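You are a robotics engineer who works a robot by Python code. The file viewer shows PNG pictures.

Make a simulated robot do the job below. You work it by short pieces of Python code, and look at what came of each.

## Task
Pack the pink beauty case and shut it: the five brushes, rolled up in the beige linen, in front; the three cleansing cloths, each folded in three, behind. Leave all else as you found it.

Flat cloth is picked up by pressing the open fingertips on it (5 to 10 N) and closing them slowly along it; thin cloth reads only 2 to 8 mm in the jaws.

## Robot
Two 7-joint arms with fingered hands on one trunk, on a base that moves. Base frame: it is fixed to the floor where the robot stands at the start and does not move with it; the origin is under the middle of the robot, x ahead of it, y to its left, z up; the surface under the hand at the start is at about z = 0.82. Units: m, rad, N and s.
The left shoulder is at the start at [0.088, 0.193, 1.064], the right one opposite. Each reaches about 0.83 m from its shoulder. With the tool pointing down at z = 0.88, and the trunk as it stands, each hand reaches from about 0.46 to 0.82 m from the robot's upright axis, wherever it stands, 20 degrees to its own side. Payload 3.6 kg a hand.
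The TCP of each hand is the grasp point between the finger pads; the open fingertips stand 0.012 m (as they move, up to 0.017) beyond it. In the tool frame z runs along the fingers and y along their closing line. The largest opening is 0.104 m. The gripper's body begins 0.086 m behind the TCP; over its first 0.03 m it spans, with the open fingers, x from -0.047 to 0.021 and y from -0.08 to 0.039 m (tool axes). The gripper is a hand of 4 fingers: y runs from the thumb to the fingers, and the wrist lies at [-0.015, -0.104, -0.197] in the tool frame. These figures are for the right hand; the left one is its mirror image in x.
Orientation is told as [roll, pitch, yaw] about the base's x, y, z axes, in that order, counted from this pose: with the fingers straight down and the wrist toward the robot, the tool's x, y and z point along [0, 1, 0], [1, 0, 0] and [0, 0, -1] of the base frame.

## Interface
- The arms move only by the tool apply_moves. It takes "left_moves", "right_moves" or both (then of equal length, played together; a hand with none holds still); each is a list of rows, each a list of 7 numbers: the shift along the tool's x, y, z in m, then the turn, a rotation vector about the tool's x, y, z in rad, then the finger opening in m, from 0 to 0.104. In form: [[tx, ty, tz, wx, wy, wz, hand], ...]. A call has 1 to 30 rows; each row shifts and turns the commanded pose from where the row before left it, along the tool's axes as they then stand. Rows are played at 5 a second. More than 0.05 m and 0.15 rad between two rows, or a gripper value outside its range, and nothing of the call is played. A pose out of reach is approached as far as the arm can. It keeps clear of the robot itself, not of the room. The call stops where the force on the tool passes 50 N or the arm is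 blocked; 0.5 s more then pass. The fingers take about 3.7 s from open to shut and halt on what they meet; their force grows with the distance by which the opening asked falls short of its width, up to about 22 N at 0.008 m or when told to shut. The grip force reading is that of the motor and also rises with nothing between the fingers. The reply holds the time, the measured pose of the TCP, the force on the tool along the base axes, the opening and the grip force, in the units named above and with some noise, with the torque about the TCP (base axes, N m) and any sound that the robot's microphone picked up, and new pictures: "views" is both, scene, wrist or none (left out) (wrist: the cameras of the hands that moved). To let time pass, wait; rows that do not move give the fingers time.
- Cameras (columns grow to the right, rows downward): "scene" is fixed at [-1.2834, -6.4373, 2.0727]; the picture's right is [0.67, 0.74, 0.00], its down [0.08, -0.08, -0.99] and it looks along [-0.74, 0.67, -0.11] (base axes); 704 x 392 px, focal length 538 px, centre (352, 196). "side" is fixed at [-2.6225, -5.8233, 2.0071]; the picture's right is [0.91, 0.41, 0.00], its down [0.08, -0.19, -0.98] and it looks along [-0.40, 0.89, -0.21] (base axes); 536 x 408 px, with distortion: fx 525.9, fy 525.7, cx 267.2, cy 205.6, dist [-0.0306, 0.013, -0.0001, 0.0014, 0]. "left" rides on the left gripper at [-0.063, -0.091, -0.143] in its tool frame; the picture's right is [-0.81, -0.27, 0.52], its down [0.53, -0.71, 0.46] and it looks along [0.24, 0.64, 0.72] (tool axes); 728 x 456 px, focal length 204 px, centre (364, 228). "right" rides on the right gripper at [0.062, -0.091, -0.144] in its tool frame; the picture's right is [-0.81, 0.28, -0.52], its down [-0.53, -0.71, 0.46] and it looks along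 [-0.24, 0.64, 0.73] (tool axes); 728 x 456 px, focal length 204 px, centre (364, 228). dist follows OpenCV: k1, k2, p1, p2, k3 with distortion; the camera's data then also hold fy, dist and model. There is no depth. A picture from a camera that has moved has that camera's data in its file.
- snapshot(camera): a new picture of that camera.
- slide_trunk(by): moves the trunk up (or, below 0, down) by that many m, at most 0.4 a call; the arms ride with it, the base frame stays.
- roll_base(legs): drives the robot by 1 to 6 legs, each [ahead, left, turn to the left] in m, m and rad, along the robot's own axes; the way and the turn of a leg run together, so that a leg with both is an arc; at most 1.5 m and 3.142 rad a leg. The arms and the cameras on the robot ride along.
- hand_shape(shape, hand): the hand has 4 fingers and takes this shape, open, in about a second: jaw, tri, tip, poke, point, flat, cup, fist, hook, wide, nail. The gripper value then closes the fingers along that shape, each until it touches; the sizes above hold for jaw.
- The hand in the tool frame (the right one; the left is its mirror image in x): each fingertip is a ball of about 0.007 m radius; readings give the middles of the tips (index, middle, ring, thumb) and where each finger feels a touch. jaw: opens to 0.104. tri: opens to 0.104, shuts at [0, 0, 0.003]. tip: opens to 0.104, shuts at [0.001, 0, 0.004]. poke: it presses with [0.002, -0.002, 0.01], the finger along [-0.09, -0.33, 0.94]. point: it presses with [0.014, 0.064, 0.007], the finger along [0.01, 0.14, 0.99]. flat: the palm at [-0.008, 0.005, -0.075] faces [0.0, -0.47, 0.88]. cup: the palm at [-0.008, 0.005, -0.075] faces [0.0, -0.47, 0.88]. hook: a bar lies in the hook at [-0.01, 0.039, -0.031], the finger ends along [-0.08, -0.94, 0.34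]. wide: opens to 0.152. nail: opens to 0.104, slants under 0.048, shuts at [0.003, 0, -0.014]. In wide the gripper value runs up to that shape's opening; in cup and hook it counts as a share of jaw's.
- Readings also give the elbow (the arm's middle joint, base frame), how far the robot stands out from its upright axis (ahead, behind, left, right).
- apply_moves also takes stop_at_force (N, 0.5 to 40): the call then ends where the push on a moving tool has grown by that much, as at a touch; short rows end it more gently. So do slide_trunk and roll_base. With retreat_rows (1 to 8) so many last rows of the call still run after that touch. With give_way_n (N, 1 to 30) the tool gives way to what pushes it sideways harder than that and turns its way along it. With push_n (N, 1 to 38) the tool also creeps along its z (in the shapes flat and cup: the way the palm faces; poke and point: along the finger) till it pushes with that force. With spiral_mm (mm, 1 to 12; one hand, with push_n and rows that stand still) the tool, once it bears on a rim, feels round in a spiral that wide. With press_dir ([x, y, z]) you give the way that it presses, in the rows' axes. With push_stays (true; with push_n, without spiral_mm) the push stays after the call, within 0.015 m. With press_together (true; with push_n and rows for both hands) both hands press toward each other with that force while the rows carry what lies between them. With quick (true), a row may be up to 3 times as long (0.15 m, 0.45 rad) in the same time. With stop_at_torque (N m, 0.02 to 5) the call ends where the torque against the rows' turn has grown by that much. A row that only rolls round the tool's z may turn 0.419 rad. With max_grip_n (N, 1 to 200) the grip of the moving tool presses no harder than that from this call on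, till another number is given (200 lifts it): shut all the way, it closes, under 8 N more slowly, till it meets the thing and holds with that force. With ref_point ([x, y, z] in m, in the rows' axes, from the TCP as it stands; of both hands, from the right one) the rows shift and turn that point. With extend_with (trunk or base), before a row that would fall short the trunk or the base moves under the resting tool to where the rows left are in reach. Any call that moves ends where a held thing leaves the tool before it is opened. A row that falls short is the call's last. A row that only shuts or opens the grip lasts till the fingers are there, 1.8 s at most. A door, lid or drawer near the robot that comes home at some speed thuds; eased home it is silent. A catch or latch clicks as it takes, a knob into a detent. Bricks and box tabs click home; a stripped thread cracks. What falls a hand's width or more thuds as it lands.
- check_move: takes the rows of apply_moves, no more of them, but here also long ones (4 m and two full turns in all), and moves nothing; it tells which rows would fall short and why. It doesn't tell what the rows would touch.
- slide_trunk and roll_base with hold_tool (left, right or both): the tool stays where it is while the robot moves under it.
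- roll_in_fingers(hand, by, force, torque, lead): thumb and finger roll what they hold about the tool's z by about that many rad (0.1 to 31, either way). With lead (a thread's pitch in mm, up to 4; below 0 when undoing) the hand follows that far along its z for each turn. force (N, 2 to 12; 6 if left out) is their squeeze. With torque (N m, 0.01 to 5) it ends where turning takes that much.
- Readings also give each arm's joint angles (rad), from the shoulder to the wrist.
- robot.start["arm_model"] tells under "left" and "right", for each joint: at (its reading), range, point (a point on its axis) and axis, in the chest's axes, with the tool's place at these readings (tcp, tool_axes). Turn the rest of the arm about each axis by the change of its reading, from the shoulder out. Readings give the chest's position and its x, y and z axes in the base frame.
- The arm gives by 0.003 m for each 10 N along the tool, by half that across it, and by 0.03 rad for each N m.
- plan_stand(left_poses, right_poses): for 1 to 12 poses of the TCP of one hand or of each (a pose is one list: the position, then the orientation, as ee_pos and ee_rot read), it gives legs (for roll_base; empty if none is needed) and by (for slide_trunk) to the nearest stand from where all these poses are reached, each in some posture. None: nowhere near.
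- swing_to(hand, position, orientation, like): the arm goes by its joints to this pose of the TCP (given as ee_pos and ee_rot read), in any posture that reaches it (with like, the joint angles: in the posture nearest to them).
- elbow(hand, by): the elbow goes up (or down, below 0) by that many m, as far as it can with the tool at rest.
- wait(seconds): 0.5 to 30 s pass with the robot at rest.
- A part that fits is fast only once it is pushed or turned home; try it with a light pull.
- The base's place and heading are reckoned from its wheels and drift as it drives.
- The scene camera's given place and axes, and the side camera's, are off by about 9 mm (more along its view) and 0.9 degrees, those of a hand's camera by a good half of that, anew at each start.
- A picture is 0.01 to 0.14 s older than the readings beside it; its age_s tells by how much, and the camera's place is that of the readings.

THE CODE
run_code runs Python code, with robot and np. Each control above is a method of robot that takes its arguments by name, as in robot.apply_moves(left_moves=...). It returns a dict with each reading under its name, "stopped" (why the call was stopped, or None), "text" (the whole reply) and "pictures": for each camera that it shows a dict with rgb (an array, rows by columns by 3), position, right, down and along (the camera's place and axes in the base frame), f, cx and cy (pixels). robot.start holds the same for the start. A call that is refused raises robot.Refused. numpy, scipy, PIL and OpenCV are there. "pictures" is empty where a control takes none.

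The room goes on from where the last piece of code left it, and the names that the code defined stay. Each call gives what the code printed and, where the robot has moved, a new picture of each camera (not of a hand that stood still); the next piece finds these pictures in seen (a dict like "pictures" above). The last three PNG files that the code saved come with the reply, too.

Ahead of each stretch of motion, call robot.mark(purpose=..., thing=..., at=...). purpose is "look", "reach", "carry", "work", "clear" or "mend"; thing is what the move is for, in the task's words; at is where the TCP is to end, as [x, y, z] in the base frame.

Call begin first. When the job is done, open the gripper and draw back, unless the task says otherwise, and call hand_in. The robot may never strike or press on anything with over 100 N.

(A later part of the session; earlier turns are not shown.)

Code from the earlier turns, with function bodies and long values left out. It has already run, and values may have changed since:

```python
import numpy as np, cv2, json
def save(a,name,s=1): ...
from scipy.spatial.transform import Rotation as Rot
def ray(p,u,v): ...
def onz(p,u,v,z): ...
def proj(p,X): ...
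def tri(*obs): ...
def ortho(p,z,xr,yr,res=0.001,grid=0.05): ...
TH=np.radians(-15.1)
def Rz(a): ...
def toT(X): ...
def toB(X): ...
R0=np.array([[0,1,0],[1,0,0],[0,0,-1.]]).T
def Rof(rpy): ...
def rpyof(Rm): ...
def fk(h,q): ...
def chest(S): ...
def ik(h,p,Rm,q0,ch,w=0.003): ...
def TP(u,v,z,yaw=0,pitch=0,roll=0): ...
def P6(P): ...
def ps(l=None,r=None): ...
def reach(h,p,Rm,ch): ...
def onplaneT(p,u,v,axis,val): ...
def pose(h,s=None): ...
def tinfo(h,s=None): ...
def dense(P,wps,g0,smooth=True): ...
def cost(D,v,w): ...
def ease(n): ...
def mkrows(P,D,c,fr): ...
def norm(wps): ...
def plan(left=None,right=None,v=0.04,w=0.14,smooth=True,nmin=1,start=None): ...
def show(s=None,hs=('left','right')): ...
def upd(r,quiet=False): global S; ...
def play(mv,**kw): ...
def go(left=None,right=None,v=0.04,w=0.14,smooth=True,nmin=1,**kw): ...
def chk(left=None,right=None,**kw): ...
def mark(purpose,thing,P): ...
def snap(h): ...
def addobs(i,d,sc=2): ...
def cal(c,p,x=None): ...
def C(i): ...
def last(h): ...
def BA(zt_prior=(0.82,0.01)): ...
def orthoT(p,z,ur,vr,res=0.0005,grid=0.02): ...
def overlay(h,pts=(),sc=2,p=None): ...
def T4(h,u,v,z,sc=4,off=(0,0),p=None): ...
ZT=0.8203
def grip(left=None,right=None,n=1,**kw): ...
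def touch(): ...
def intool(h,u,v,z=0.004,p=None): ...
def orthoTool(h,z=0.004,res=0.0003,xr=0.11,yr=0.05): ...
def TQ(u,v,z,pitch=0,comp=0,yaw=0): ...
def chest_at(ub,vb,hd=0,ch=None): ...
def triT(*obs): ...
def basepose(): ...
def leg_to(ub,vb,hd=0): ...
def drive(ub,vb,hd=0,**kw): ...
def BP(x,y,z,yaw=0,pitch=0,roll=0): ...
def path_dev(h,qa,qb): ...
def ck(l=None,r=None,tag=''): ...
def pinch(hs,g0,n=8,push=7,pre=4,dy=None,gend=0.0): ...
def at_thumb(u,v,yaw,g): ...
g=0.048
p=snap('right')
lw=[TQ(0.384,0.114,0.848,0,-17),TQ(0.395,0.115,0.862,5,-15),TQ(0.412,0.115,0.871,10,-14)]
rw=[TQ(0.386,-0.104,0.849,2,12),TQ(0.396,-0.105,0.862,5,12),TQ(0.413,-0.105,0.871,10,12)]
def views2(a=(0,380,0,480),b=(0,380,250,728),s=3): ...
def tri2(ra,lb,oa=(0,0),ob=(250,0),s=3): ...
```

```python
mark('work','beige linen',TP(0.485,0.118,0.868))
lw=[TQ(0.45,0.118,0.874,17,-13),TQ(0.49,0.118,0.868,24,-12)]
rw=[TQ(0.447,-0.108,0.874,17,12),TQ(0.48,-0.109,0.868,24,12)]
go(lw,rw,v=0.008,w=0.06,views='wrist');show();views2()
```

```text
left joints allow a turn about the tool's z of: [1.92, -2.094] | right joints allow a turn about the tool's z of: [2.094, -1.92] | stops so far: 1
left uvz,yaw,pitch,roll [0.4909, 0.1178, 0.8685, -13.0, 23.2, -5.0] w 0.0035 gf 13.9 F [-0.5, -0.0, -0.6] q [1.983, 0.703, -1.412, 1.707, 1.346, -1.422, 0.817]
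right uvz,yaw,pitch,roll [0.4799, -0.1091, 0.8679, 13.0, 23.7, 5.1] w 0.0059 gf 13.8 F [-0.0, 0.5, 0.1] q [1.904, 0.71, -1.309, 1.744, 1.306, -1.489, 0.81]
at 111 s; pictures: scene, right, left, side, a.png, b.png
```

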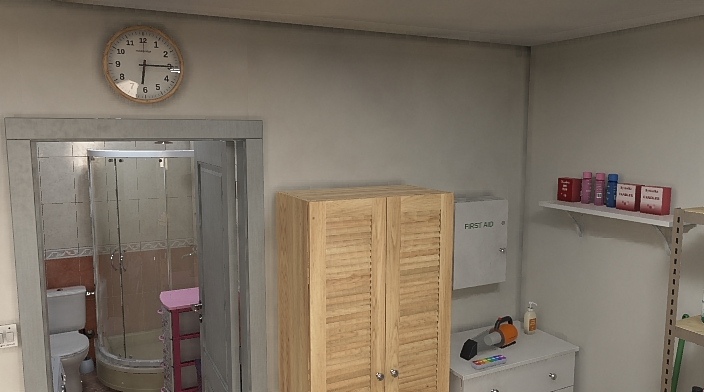

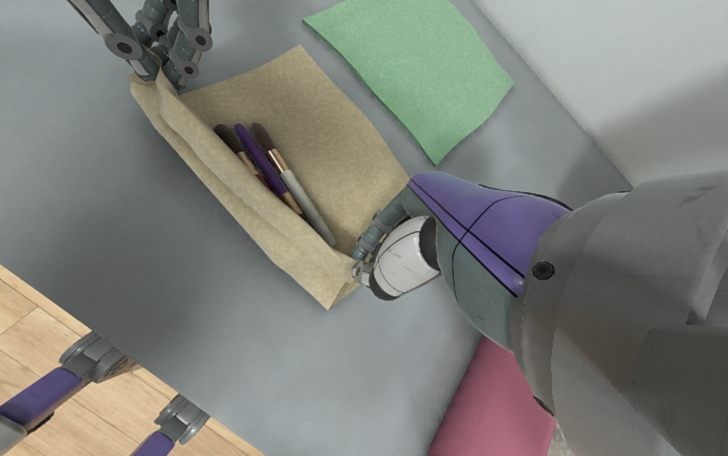

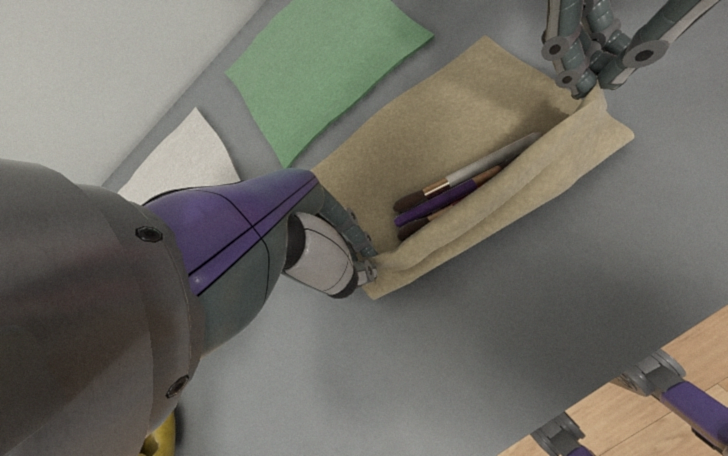

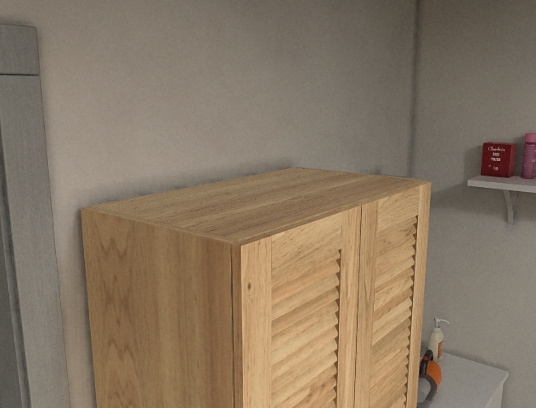

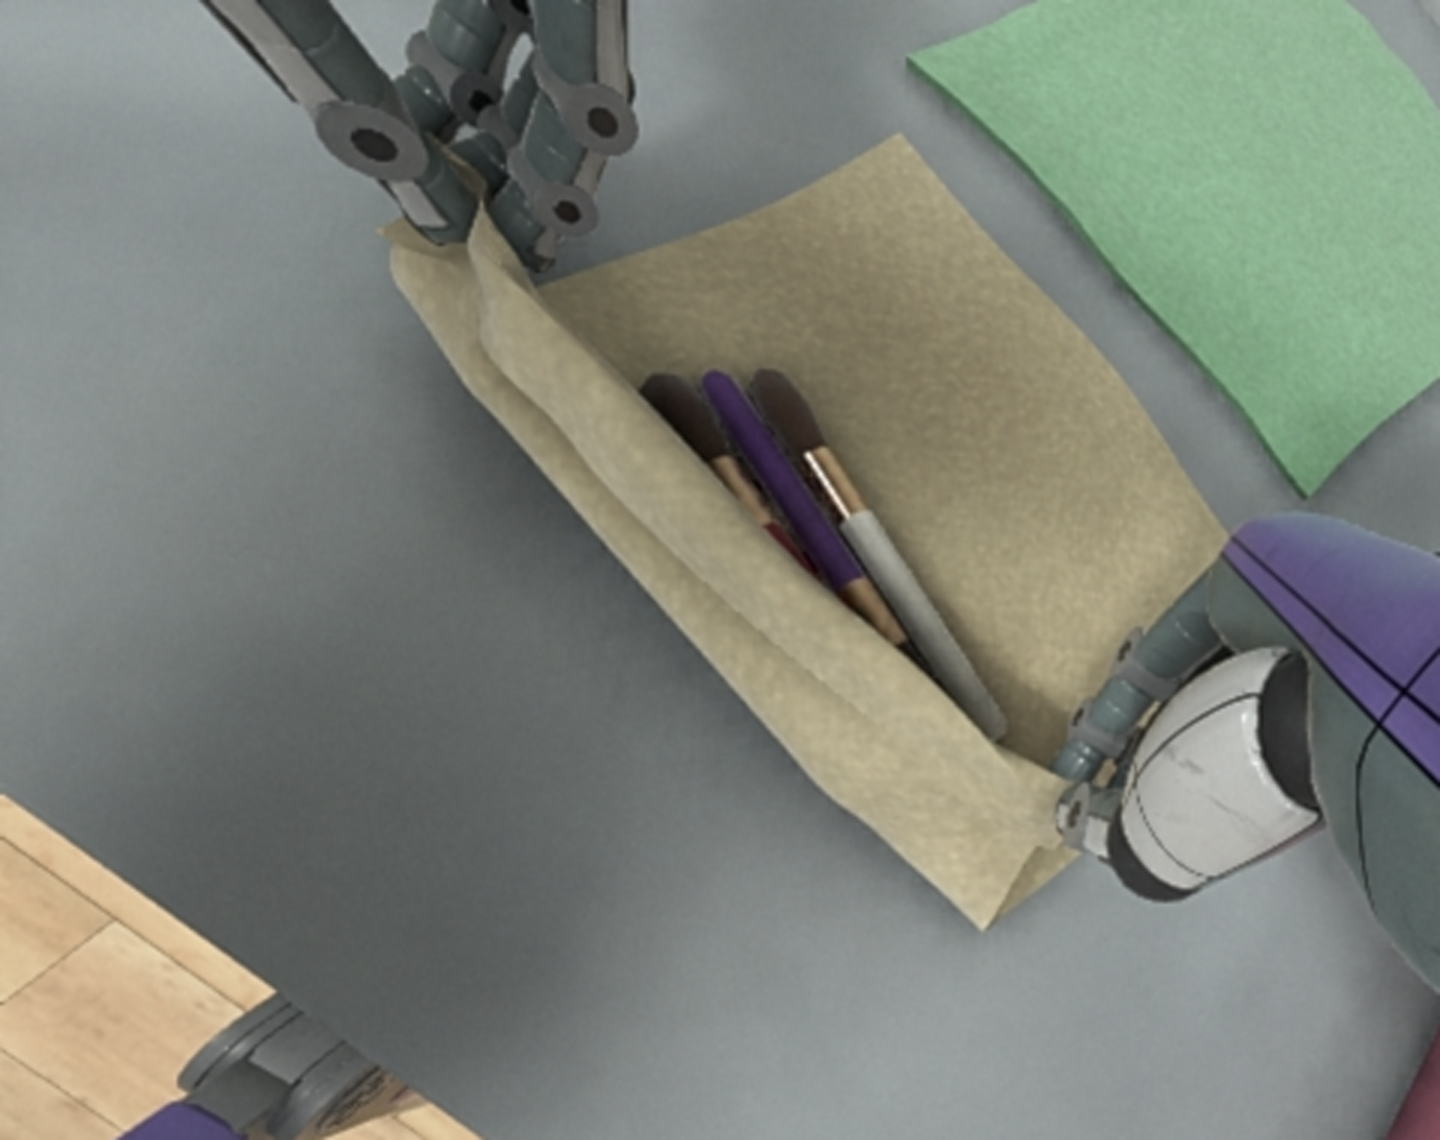

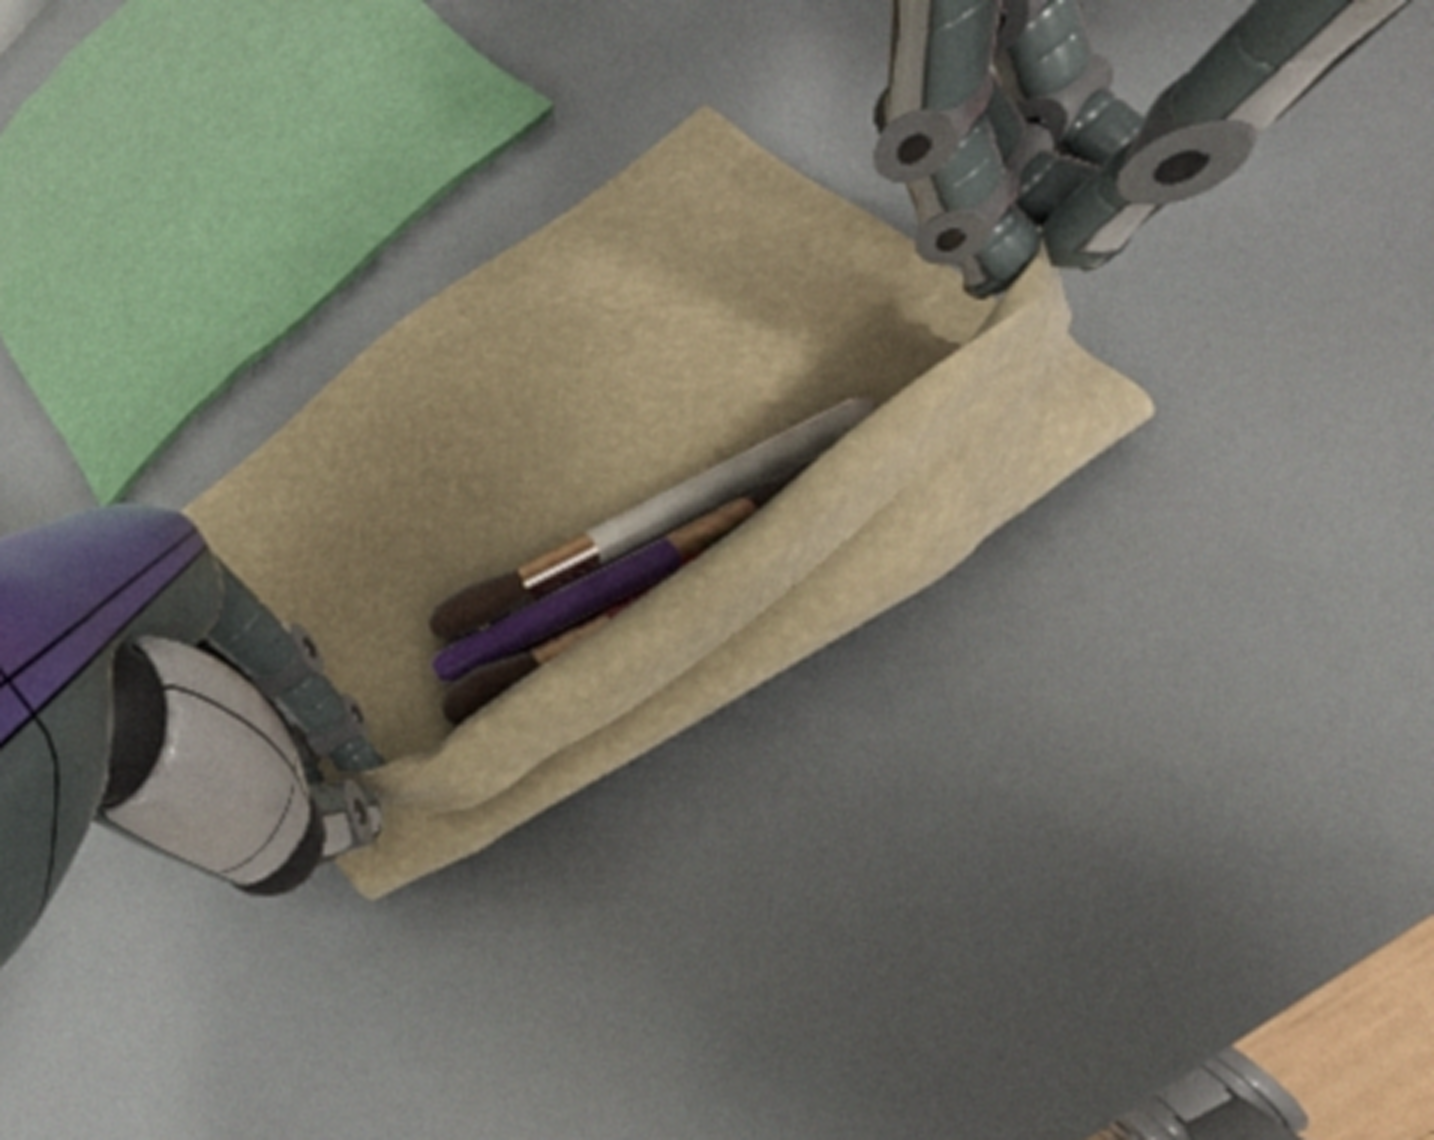

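```python
save(orthoT(last('right'),0.827,(0.40,0.68),(-0.15,0.16),0.0003,0.01),'a.png');save(orthoT(last('left'),0.827,(0.40,0.68),(-0.15,0.16),0.0003,0.01),'b.png')
print('white',tri2((768,378),(438,620)),tri2((998,732),(862,405)))
print('purple',tri2((714,380),(442,668)),'red',tri2((652,383),(452,705)))
print('far corners',tri2((902,133),(190,512)))
```

```text
white (array([0.5259, 0.0589, 0.831 ]), 0.0) (array([ 0.4864, -0.081 ,  0.8273]), 0.0007)
purple (array([0.5125, 0.0691, 0.8302]), 0.0003) red (array([0.4976, 0.0751, 0.8366]), 0.0012)
far corners (array([0.6373, 0.1023, 0.8314]), 0.0026)
at 111 s; pictures: a.png, b.png
```

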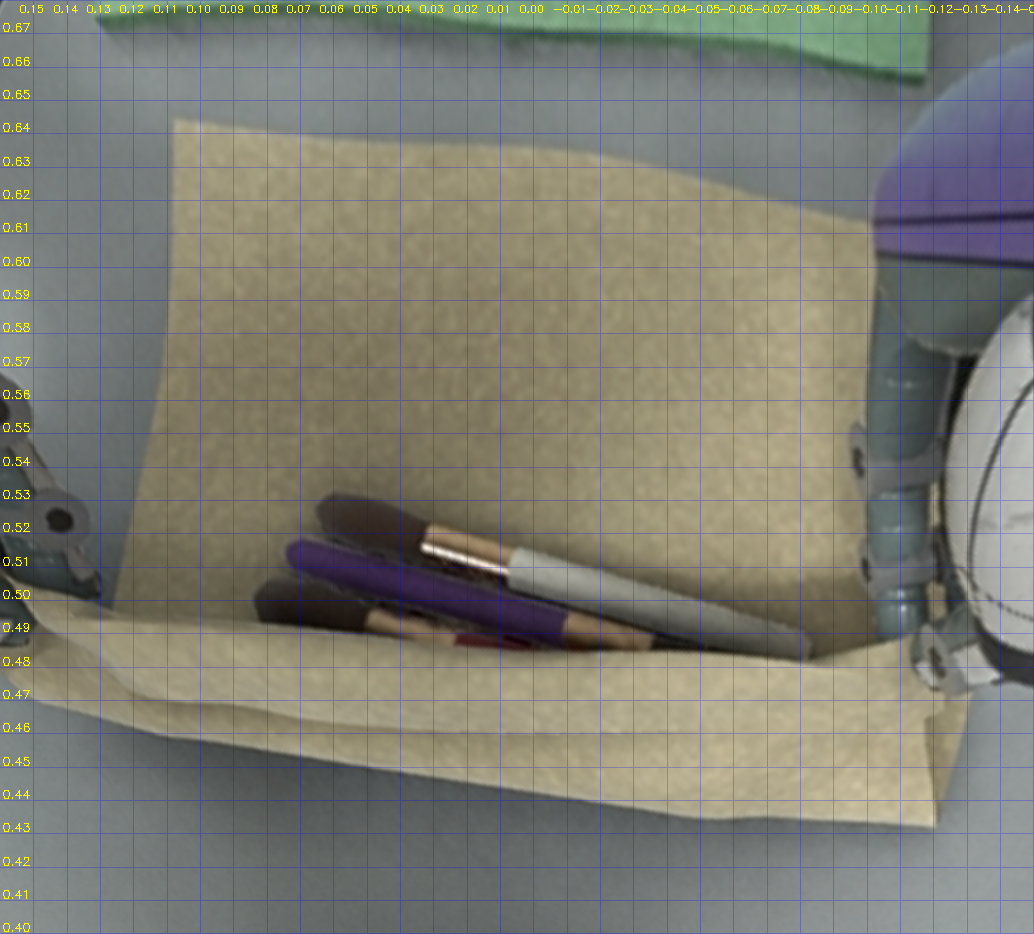

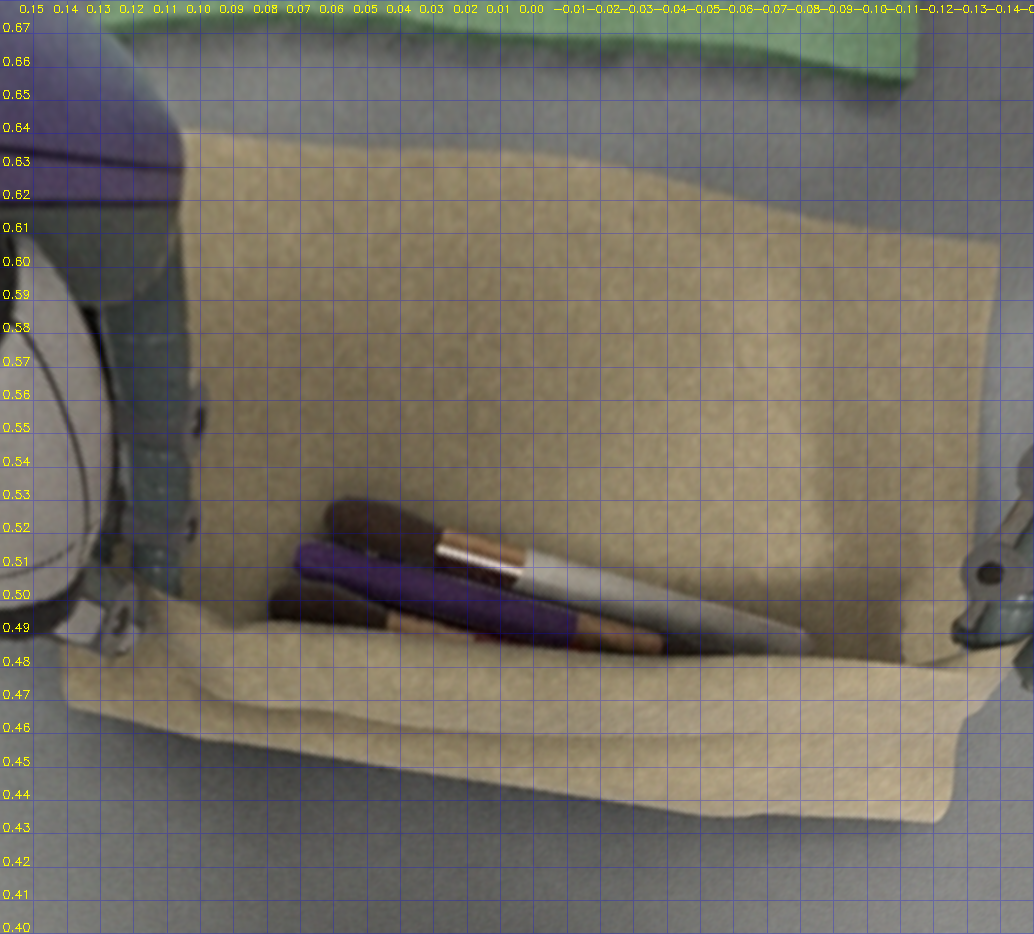

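```python
mark('work','beige linen',TP(0.515,0.117,0.848))
lw=[TQ(0.508,0.118,0.858,27,-12),TQ(0.516,0.117,0.847,30,-12)]
rw=[TQ(0.493,-0.109,0.858,27,10),TQ(0.499,-0.109,0.847,30,8)]
go(lw,rw,v=0.008,w=0.06,views='wrist');show()
save(last('right')['rgb'][0:380,0:480],'c.png',2)
mark('clear','beige linen',TP(0.52,0.135,0.88))
grip(0.022,0.022)
go([(TQ(0.521,0.124,0.862,28,-12),0.03),(TQ(0.515,0.125,0.89,20,-10),0.04)],[(TQ(0.504,-0.116,0.862,28,8),0.03),(TQ(0.498,-0.117,0.89,20,8),0.04)],v=0.012,views='wrist');show();views2()
```

```text
left joints allow a turn about the tool's z of: [1.396, -1.745] | right joints allow a turn about the tool's z of: [1.745, -1.571] | stops so far: 1
left uvz,yaw,pitch,roll [0.515, 0.1172, 0.8465, -13.9, 29.2, -7.0] w 0.0035 gf 13.9 F [-1.3, 0.4, -0.4] q [1.97, 0.599, -1.436, 1.45, 1.431, -1.424, 0.672]
right uvz,yaw,pitch,roll [0.4988, -0.1084, 0.8467, 9.3, 29.6, 4.4] w 0.0059 gf 13.9 F [0.1, -0.2, 0.3] q [1.895, 0.613, -1.332, 1.539, 1.332, -1.524, 0.77]
   left joints allow a turn about the tool's z of: [1.396, -1.745] | right joints allow a turn about the tool's z of: [1.745, -1.571] | stops so far: 1
   left joints allow a turn about the tool's z of: [1.745, -2.094] | right joints allow a turn about the tool's z of: [2.094, -1.92] | stops so far: 1
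left uvz,yaw,pitch,roll [0.5152, 0.1247, 0.8902, -10.9, 19.9, -3.8] w 0.0413 gf 0.1 F [-0.2, 0.5, -0.7] q [2.028, 0.695, -1.405, 1.662, 1.328, -1.422, 0.806]
right uvz,yaw,pitch,roll [0.4984, -0.1176, 0.8899, 8.7, 19.7, 3.3] w 0.039 gf 0.1 F [0.2, 0.4, 0.1] q [1.953, 0.721, -1.309, 1.745, 1.265, -1.496, 0.86]
at 115 s; pictures: scene, right, left, side, c.png, a.png, b.png
```

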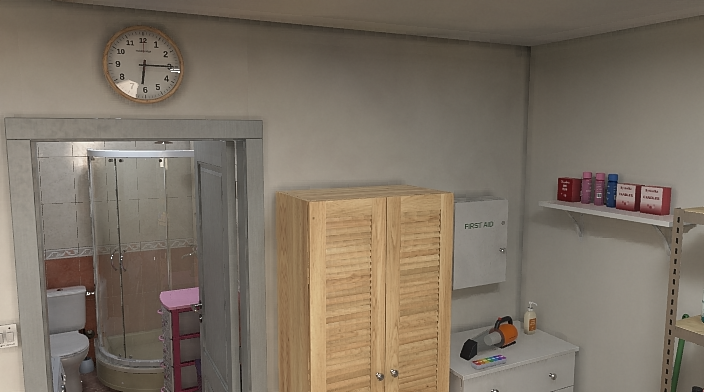

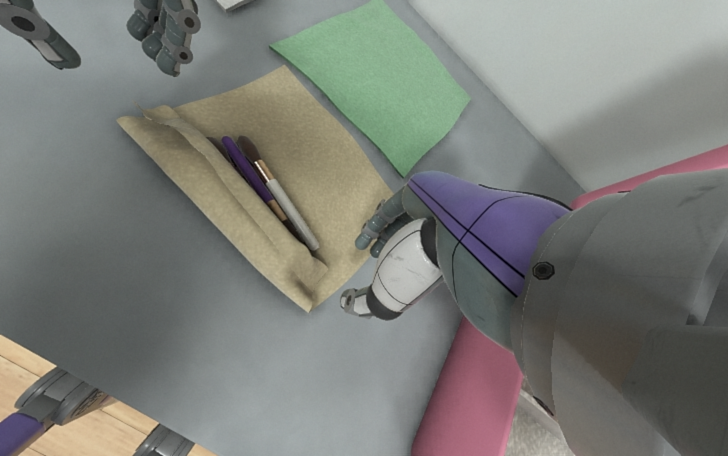

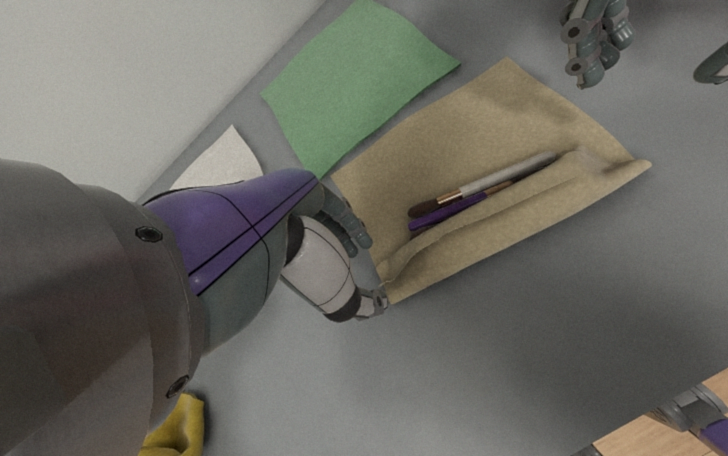

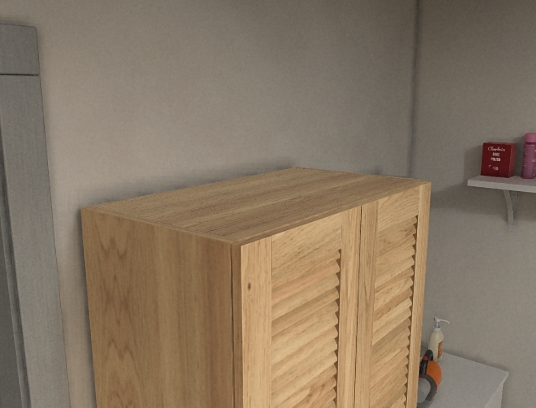

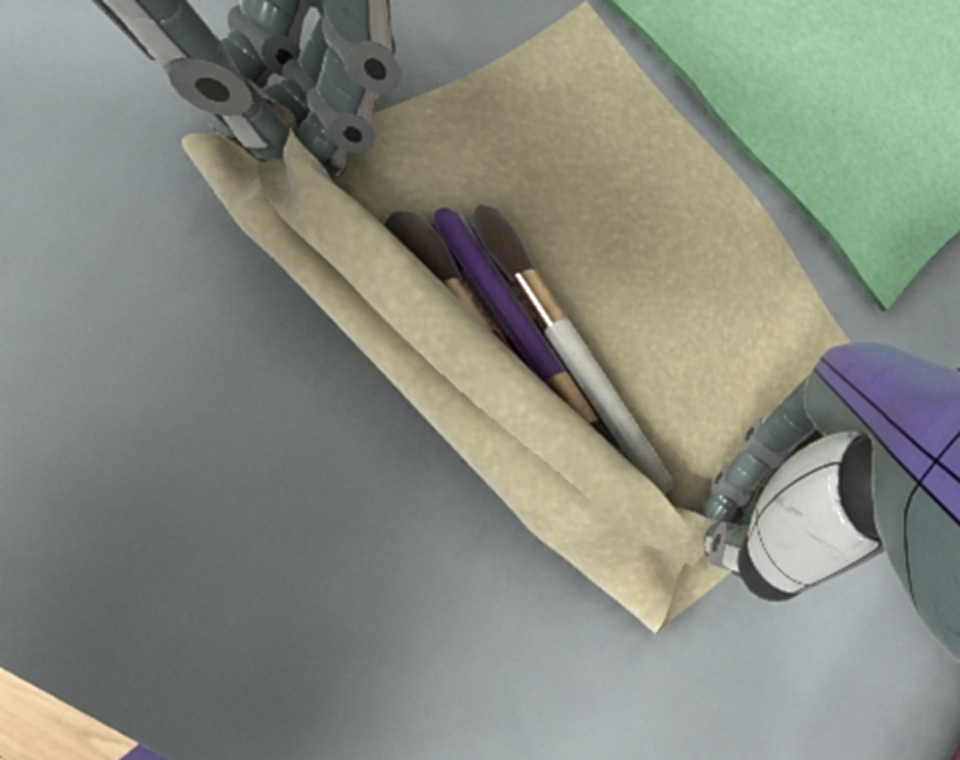

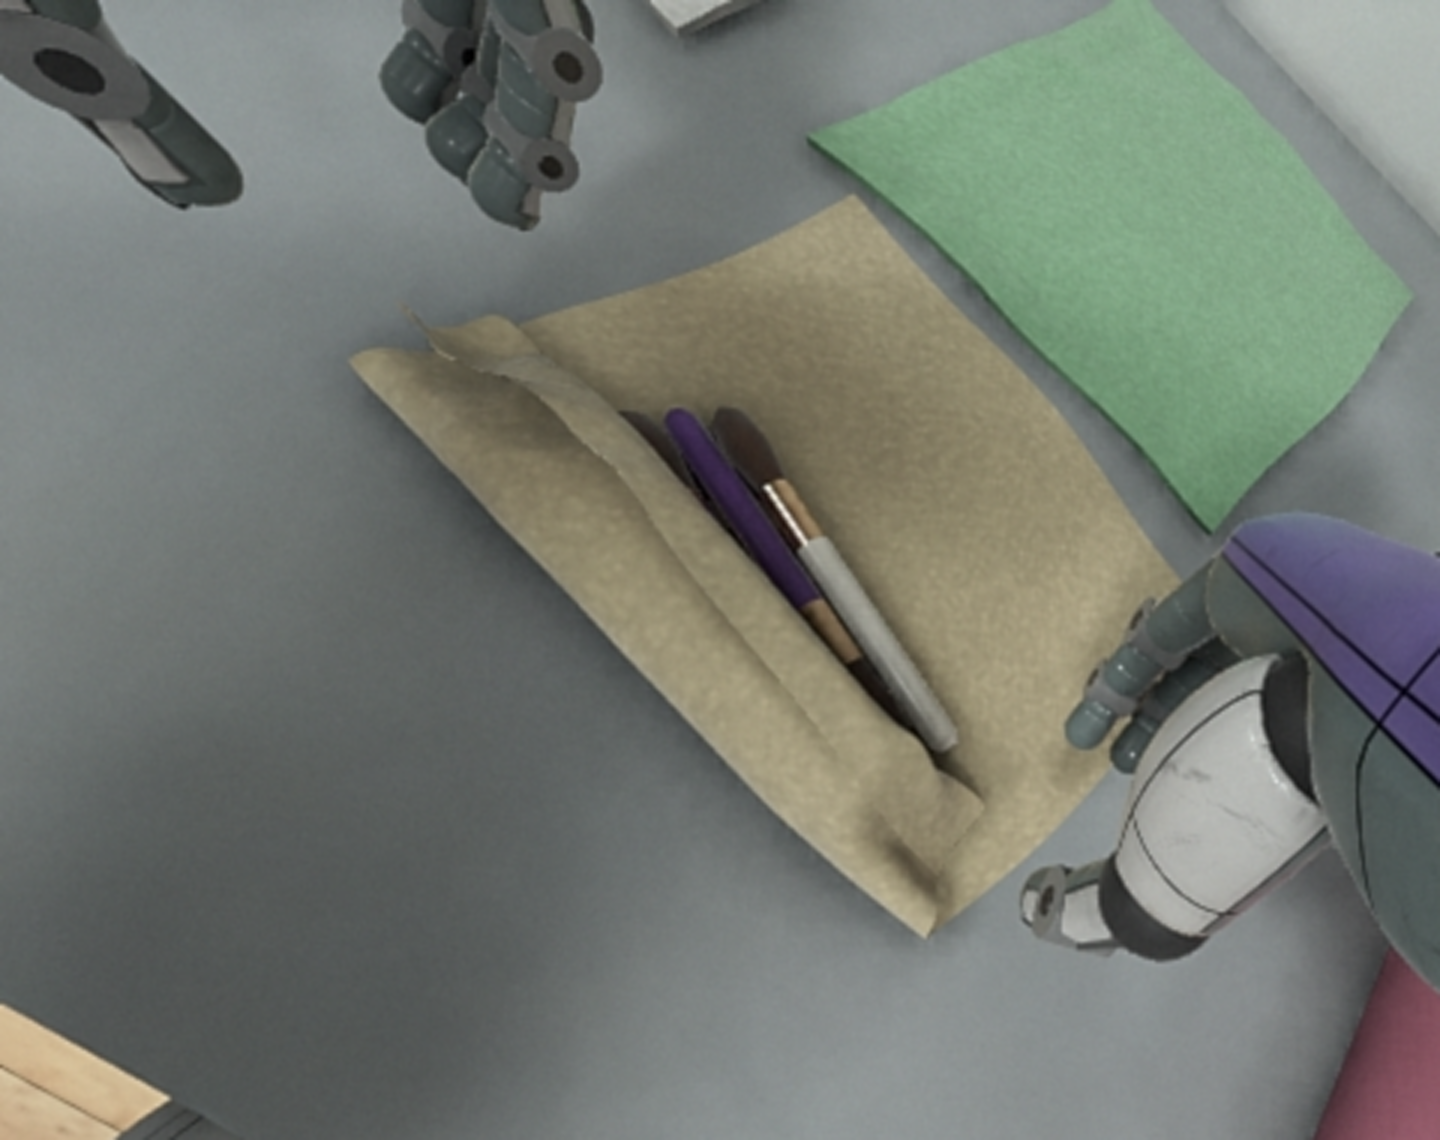

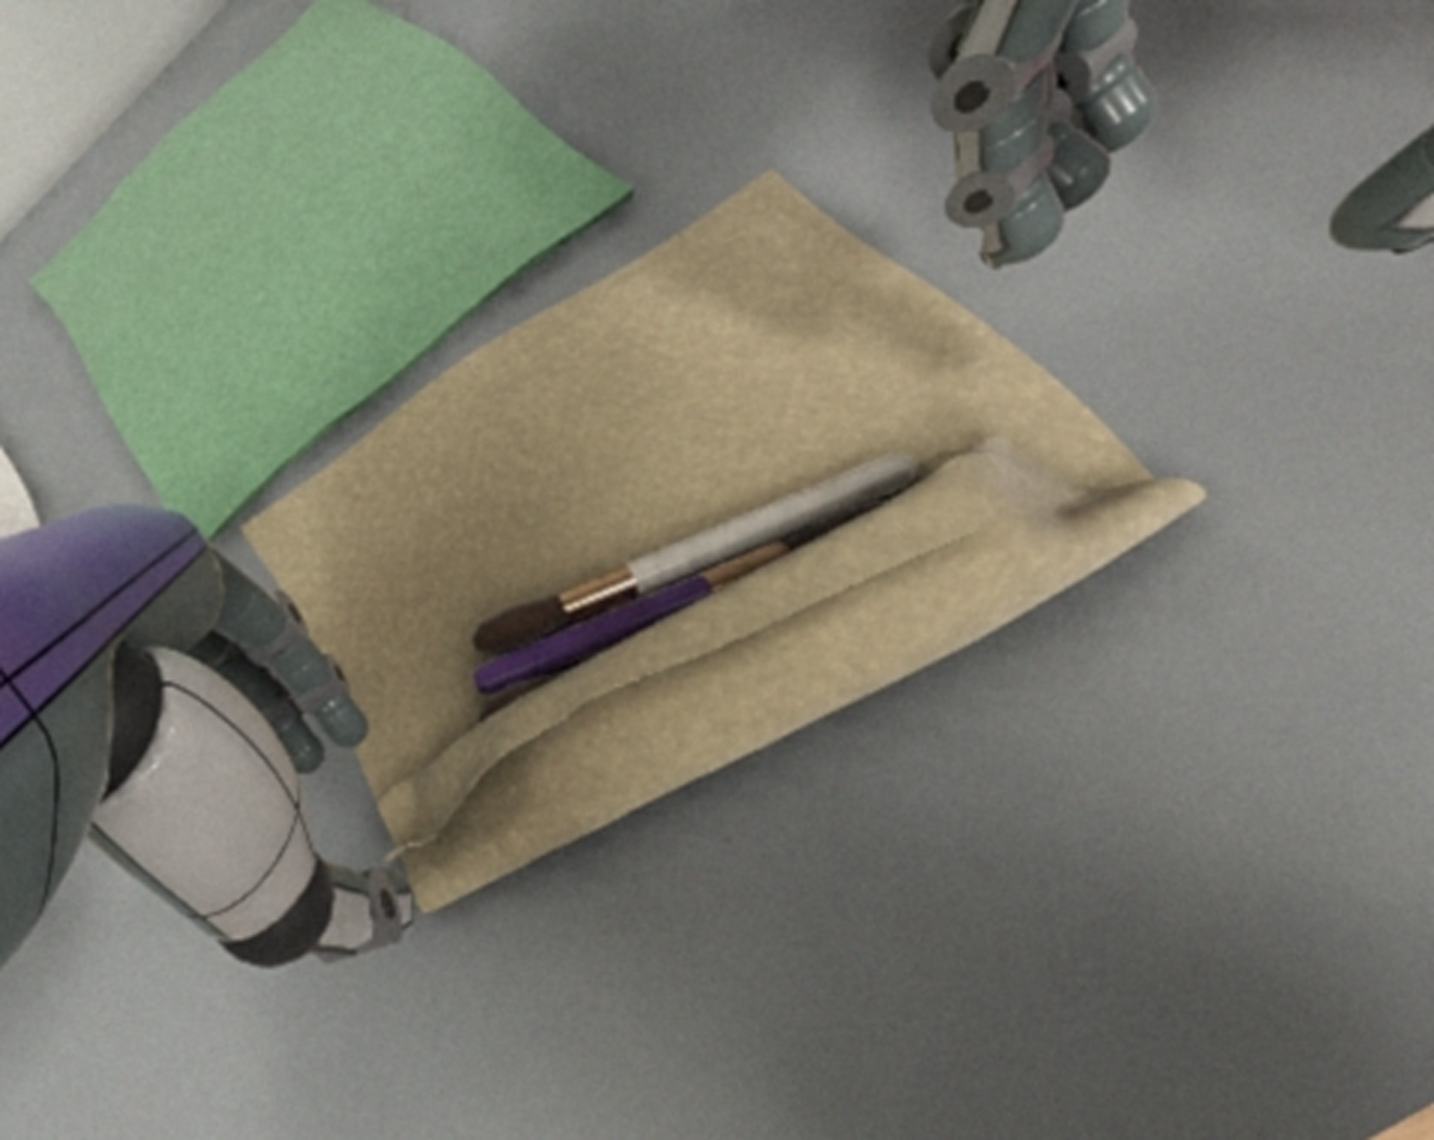

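```python
import matplotlib; matplotlib.use('Agg')
import matplotlib.pyplot as plt
def gray(p):
    q=dict(p);q['rgb']=cv2.cvtColor(p['rgb'],cv2.COLOR_RGB2GRAY).astype(np.float32);return q
def sweep(pa,pb,ur,vr,zs,res=0.0006,sig=5):
    ga,gb=gray(pa),gray(pb);sc=[]
    for z in zs:
        A=orthoT(ga,z,ur,vr,res,0);B=orthoT(gb,z,ur,vr,res,0)
        A=np.log(np.maximum(A,5));B=np.log(np.maximum(B,5))
        A=cv2.GaussianBlur(A,(0,0),1)-cv2.GaussianBlur(A,(0,0),5);B=cv2.GaussianBlur(B,(0,0),1)-cv2.GaussianBlur(B,(0,0),5)
        G=lambda X:cv2.GaussianBlur(X,(0,0),sig)
        sc.append(cv2.GaussianBlur(G(A*B)/np.sqrt(G(A*A)*G(B*B)+1e-10),(0,0),2))
    sc=np.array(sc);return np.array(zs)[sc.argmax(0)],sc.max(0)
def hmap(pa,pb,ur,vr,zmax=0.87,name='h.png',res=0.0006,thr=0.35,sig=5):
    Z,Q=sweep(pa,pb,ur,vr,np.arange(0.816,zmax,0.001),res,sig)
    xs=np.arange(ur[1],ur[0],-res);ys=np.arange(vr[1],vr[0],-res);X,Y=np.meshgrid(xs,ys,indexing='ij')
    uv=proj(pa,toB(np.stack([X,Y,Z],-1))).astype(np.float32);im=cv2.remap(pa['rgb'],uv[...,0]-.5,uv[...,1]-.5,cv2.INTER_LINEAR)
    fig,ax=plt.subplots(2,1,figsize=(13,13*2*(ur[1]-ur[0])/(vr[1]-vr[0])*0.85+1));ext=[vr[1],vr[0],ur[0],ur[1]]
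    m=ax[0].imshow(np.where(Q>thr,(Z-ZT)*1000,np.nan),extent=ext,cmap='turbo',vmin=-2,vmax=(zmax-ZT)*1000);plt.colorbar(m,ax=ax[0]);ax[0].grid(alpha=.4)
    m2=ax[1].imshow(im,extent=ext);plt.colorbar(m,ax=ax[1]);ax[1].grid(alpha=.3);plt.tight_layout();plt.savefig(name,dpi=85);plt.close();return Z,Q
save(orthoT(last('right'),0.84,(0.44,0.66),(-0.15,0.16),0.0003,0.01),'a.png');save(orthoT(last('left'),0.84,(0.44,0.66),(-0.15,0.16),0.0003,0.01),'b.png')
Z,Q=hmap(last('right'),last('left'),(0.43,0.60),(-0.15,0.16))
```

```text
Traceback (most recent call last):
  File "code45", line 2, in <module>
    import matplotlib; matplotlib.use('Agg')
    ^^^^^^^^^^^^^^^^^
ModuleNotFoundError: No module named 'matplotlib'
at 115 s; pictures: none, as the robot has not moved
```

```python
def gray(p):
    q=dict(p);q['rgb']=cv2.cvtColor(p['rgb'],cv2.COLOR_RGB2GRAY).astype(np.float32);return q
def sweep(pa,pb,ur,vr,zs,res=0.0006,sig=5):
    ga,gb=gray(pa),gray(pb);sc=[]
    for z in zs:
        A=orthoT(ga,z,ur,vr,res,0);B=orthoT(gb,z,ur,vr,res,0)
        A=np.log(np.maximum(A,5));B=np.log(np.maximum(B,5))
        A=cv2.GaussianBlur(A,(0,0),1)-cv2.GaussianBlur(A,(0,0),5);B=cv2.GaussianBlur(B,(0,0),1)-cv2.GaussianBlur(B,(0,0),5)
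        G=lambda X:cv2.GaussianBlur(X,(0,0),sig)
        sc.append(cv2.GaussianBlur(G(A*B)/np.sqrt(G(A*A)*G(B*B)+1e-10),(0,0),2))
    sc=np.array(sc);return np.array(zs)[sc.argmax(0)],sc.max(0)
def gridon(im,ur,vr,res,grid=0.02):
    im=np.ascontiguousarray(im);ov=im.copy()
    U=np.arange(np.ceil(ur[0]/grid)*grid,ur[1],grid);V=np.arange(np.ceil(vr[0]/grid)*grid,vr[1],grid)
    for x in U: r=int(round((ur[1]-x)/res));cv2.line(ov,(0,r),(im.shape[1],r),(255,255,255),1)
    for y in V: c=int(round((vr[1]-y)/res));cv2.line(ov,(c,0),(c,im.shape[0]),(255,255,255),1)
    im=cv2.addWeighted(im,0.7,ov,0.3,0)
    for x in U: cv2.putText(im,'%.2f'%x,(2,int((ur[1]-x)/res)-2),0,0.4,(255,255,255),1)
    for y in V: cv2.putText(im,'%.2f'%y,(int((vr[1]-y)/res)-14,12),0,0.35,(255,255,255),1)
    return im
def hmap(pa,pb,ur,vr,zmax=0.8703,name='h.png',res=0.0006,thr=0.3,sig=5,up=2,z0=None):
    z0=z0 or ZT
    Z,Q=sweep(pa,pb,ur,vr,np.arange(z0-0.004,zmax,0.001),res,sig)
    xs=np.arange(ur[1],ur[0],-res);ys=np.arange(vr[1],vr[0],-res);X,Y=np.meshgrid(xs,ys,indexing='ij')
    uv=proj(pa,toB(np.stack([X,Y,Z],-1))).astype(np.float32);im=cv2.remap(pa['rgb'],uv[...,0]-.5,uv[...,1]-.5,cv2.INTER_LINEAR)
    col=cv2.applyColorMap(np.clip((Z-z0)/(zmax-z0)*255,0,255).astype(np.uint8),cv2.COLORMAP_TURBO)[...,::-1].copy();col[Q<thr]=0
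    U=lambda a:gridon(cv2.resize(a,None,fx=up,fy=up),ur,vr,res/up)
    col=U(col);bar=cv2.applyColorMap(np.tile(np.linspace(0,255,col.shape[1]).astype(np.uint8),(18,1)),cv2.COLORMAP_TURBO)[...,::-1].copy()
    for k in range(10):cv2.putText(bar,'%.0f'%((zmax-z0)*100*k),(k*col.shape[1]//10,14),0,0.45,(255,255,255),1)
    save(np.vstack([col,bar,U(im)]),name);return Z,Q
save(orthoT(last('right'),0.84,(0.44,0.66),(-0.15,0.16),0.0003,0.01),'a.png');save(orthoT(last('left'),0.84,(0.44,0.66),(-0.15,0.16),0.0003,0.01),'b.png')
Z,Q=hmap(last('right'),last('left'),(0.43,0.60),(-0.15,0.16))
```

```text
at 115 s; pictures: a.png, b.png, h.png
```

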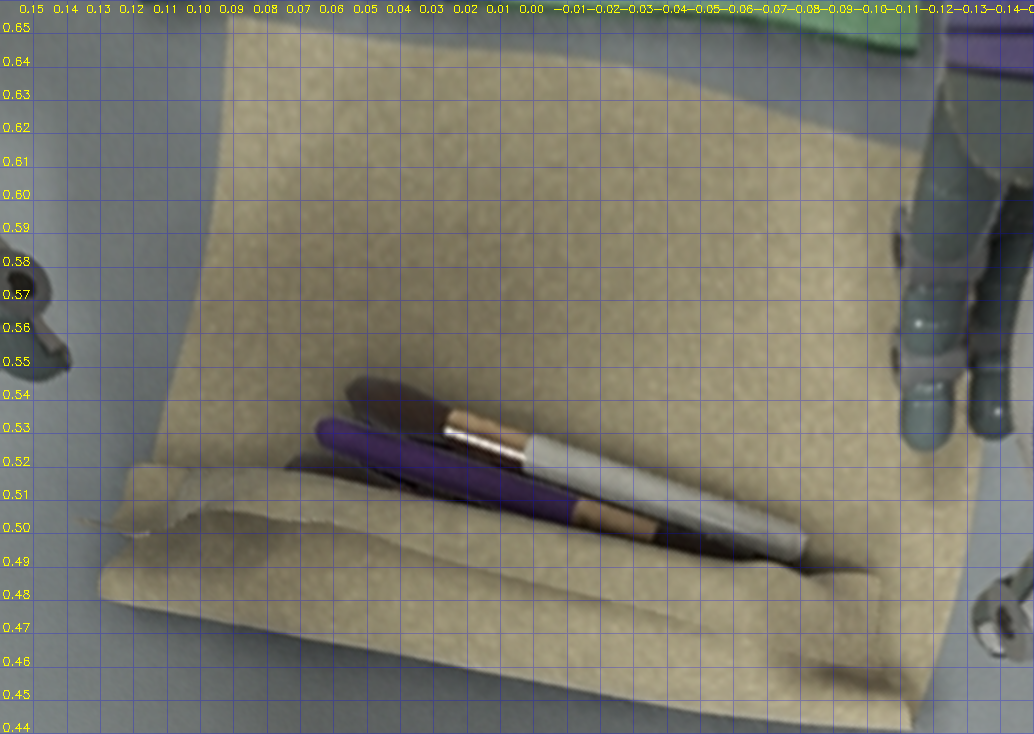

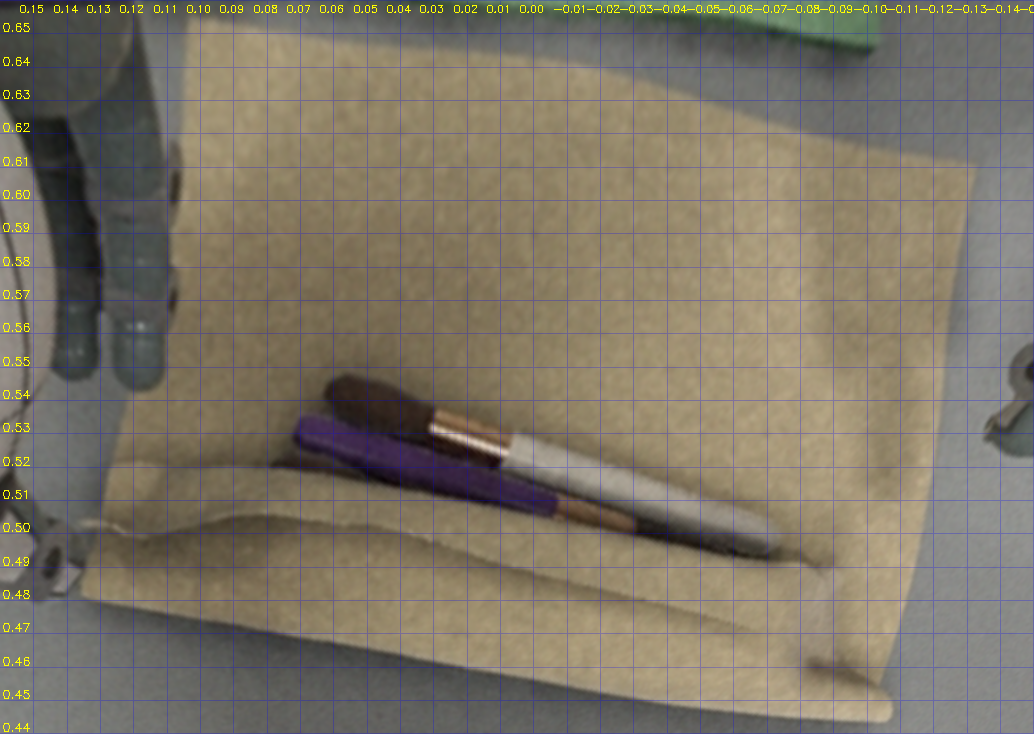

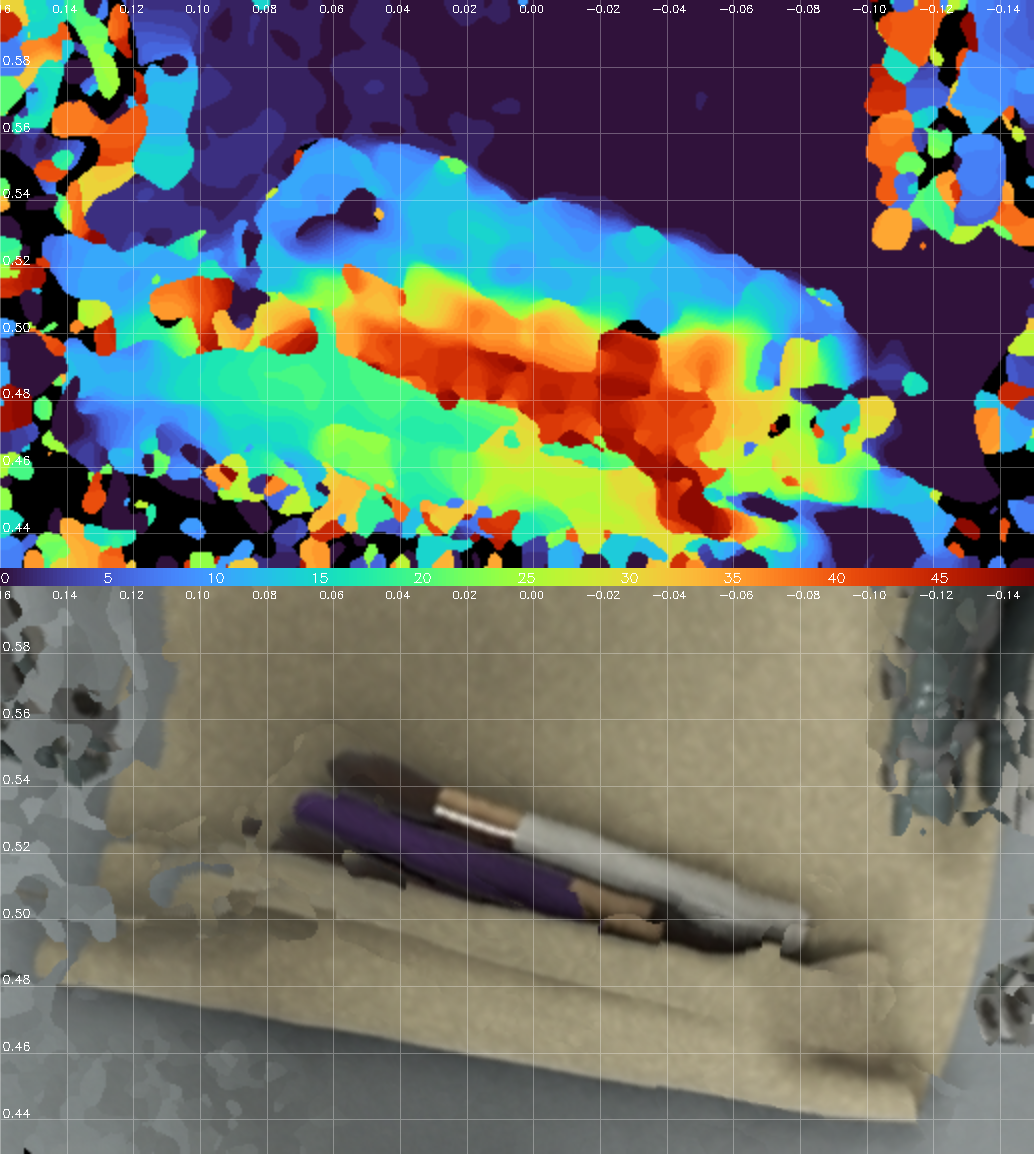

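```python
def HB(h,u,v,z,psi=0,pitch=0,roll=4,comp=7):
    s=1 if h=='right' else -1
    return toB([u,v,z]), Rz(TH+np.radians(psi))@Rot.from_euler('y',np.radians(pitch)).as_matrix()@Rot.from_euler('x',np.radians(s*roll)).as_matrix()@Rz(np.radians(s*comp))@R0
def camgap(Pl,Pr):
    return np.linalg.norm(Pl[0]+Pl[1]@[-0.063,-0.091,-0.143]-Pr[0]-Pr[1]@[0.062,-0.091,-0.144])
psi=-11
Pl=HB('left',0.508,0.052,0.835,psi);Pr=HB('right',0.473,-0.072,0.835,psi);print(camgap(Pl,Pr))
lw=[(HB('left',0.509,0.075,0.885,psi,8),0.085),(HB('left',0.508,0.054,0.868,psi,2),0.102),Pl]
rw=[(HB('right',0.478,-0.088,0.885,psi,8),0.072),(HB('right',0.473,-0.073,0.868,psi,2),0.082),Pr]
ck(lw,rw)
mark('reach','brushes in the beige linen',Pl)
go(lw,rw,v=0.012,views='wrist');show();touch();views2()
```

```text
0.047969653146523385
 | every row is in reach
   left joints allow a turn about the tool's z of: [3.316, -2.443] | right joints allow a turn about the tool's z of: [0.873, -4.014] | stops so far: 1
left uvz,yaw,pitch,roll [0.5086, 0.0518, 0.8346, -17.8, -0.2, -3.6] w 0.101 gf 0.1 F [-0.6, 0.3, -0.7] q [1.866, 0.682, -1.482, 1.925, 0.826, -1.152, 1.065]
right uvz,yaw,pitch,roll [0.4728, -0.072, 0.8355, -4.2, -0.6, 3.8] w 0.0831 gf 0.1 F [0.3, 0.1, 0.2] q [1.806, 0.717, -1.456, 2.122, 0.66, -1.478, 1.492]
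left touch None tips [[-0.0077, 0.0573, 0.0033], [0.011, 0.0579, 0.0037], [0.0281, 0.0577, 0.0005], [-0.0001, -0.059, 0.0026]]
right touch None tips [[0.0065, 0.0479, 0.0037], [-0.0109, 0.0477, 0.0038], [-0.0281, 0.0479, -0.0001], [0.0005, -0.049, 0.0028]]
at 118 s; pictures: scene, right, left, side, a.png, b.png
```

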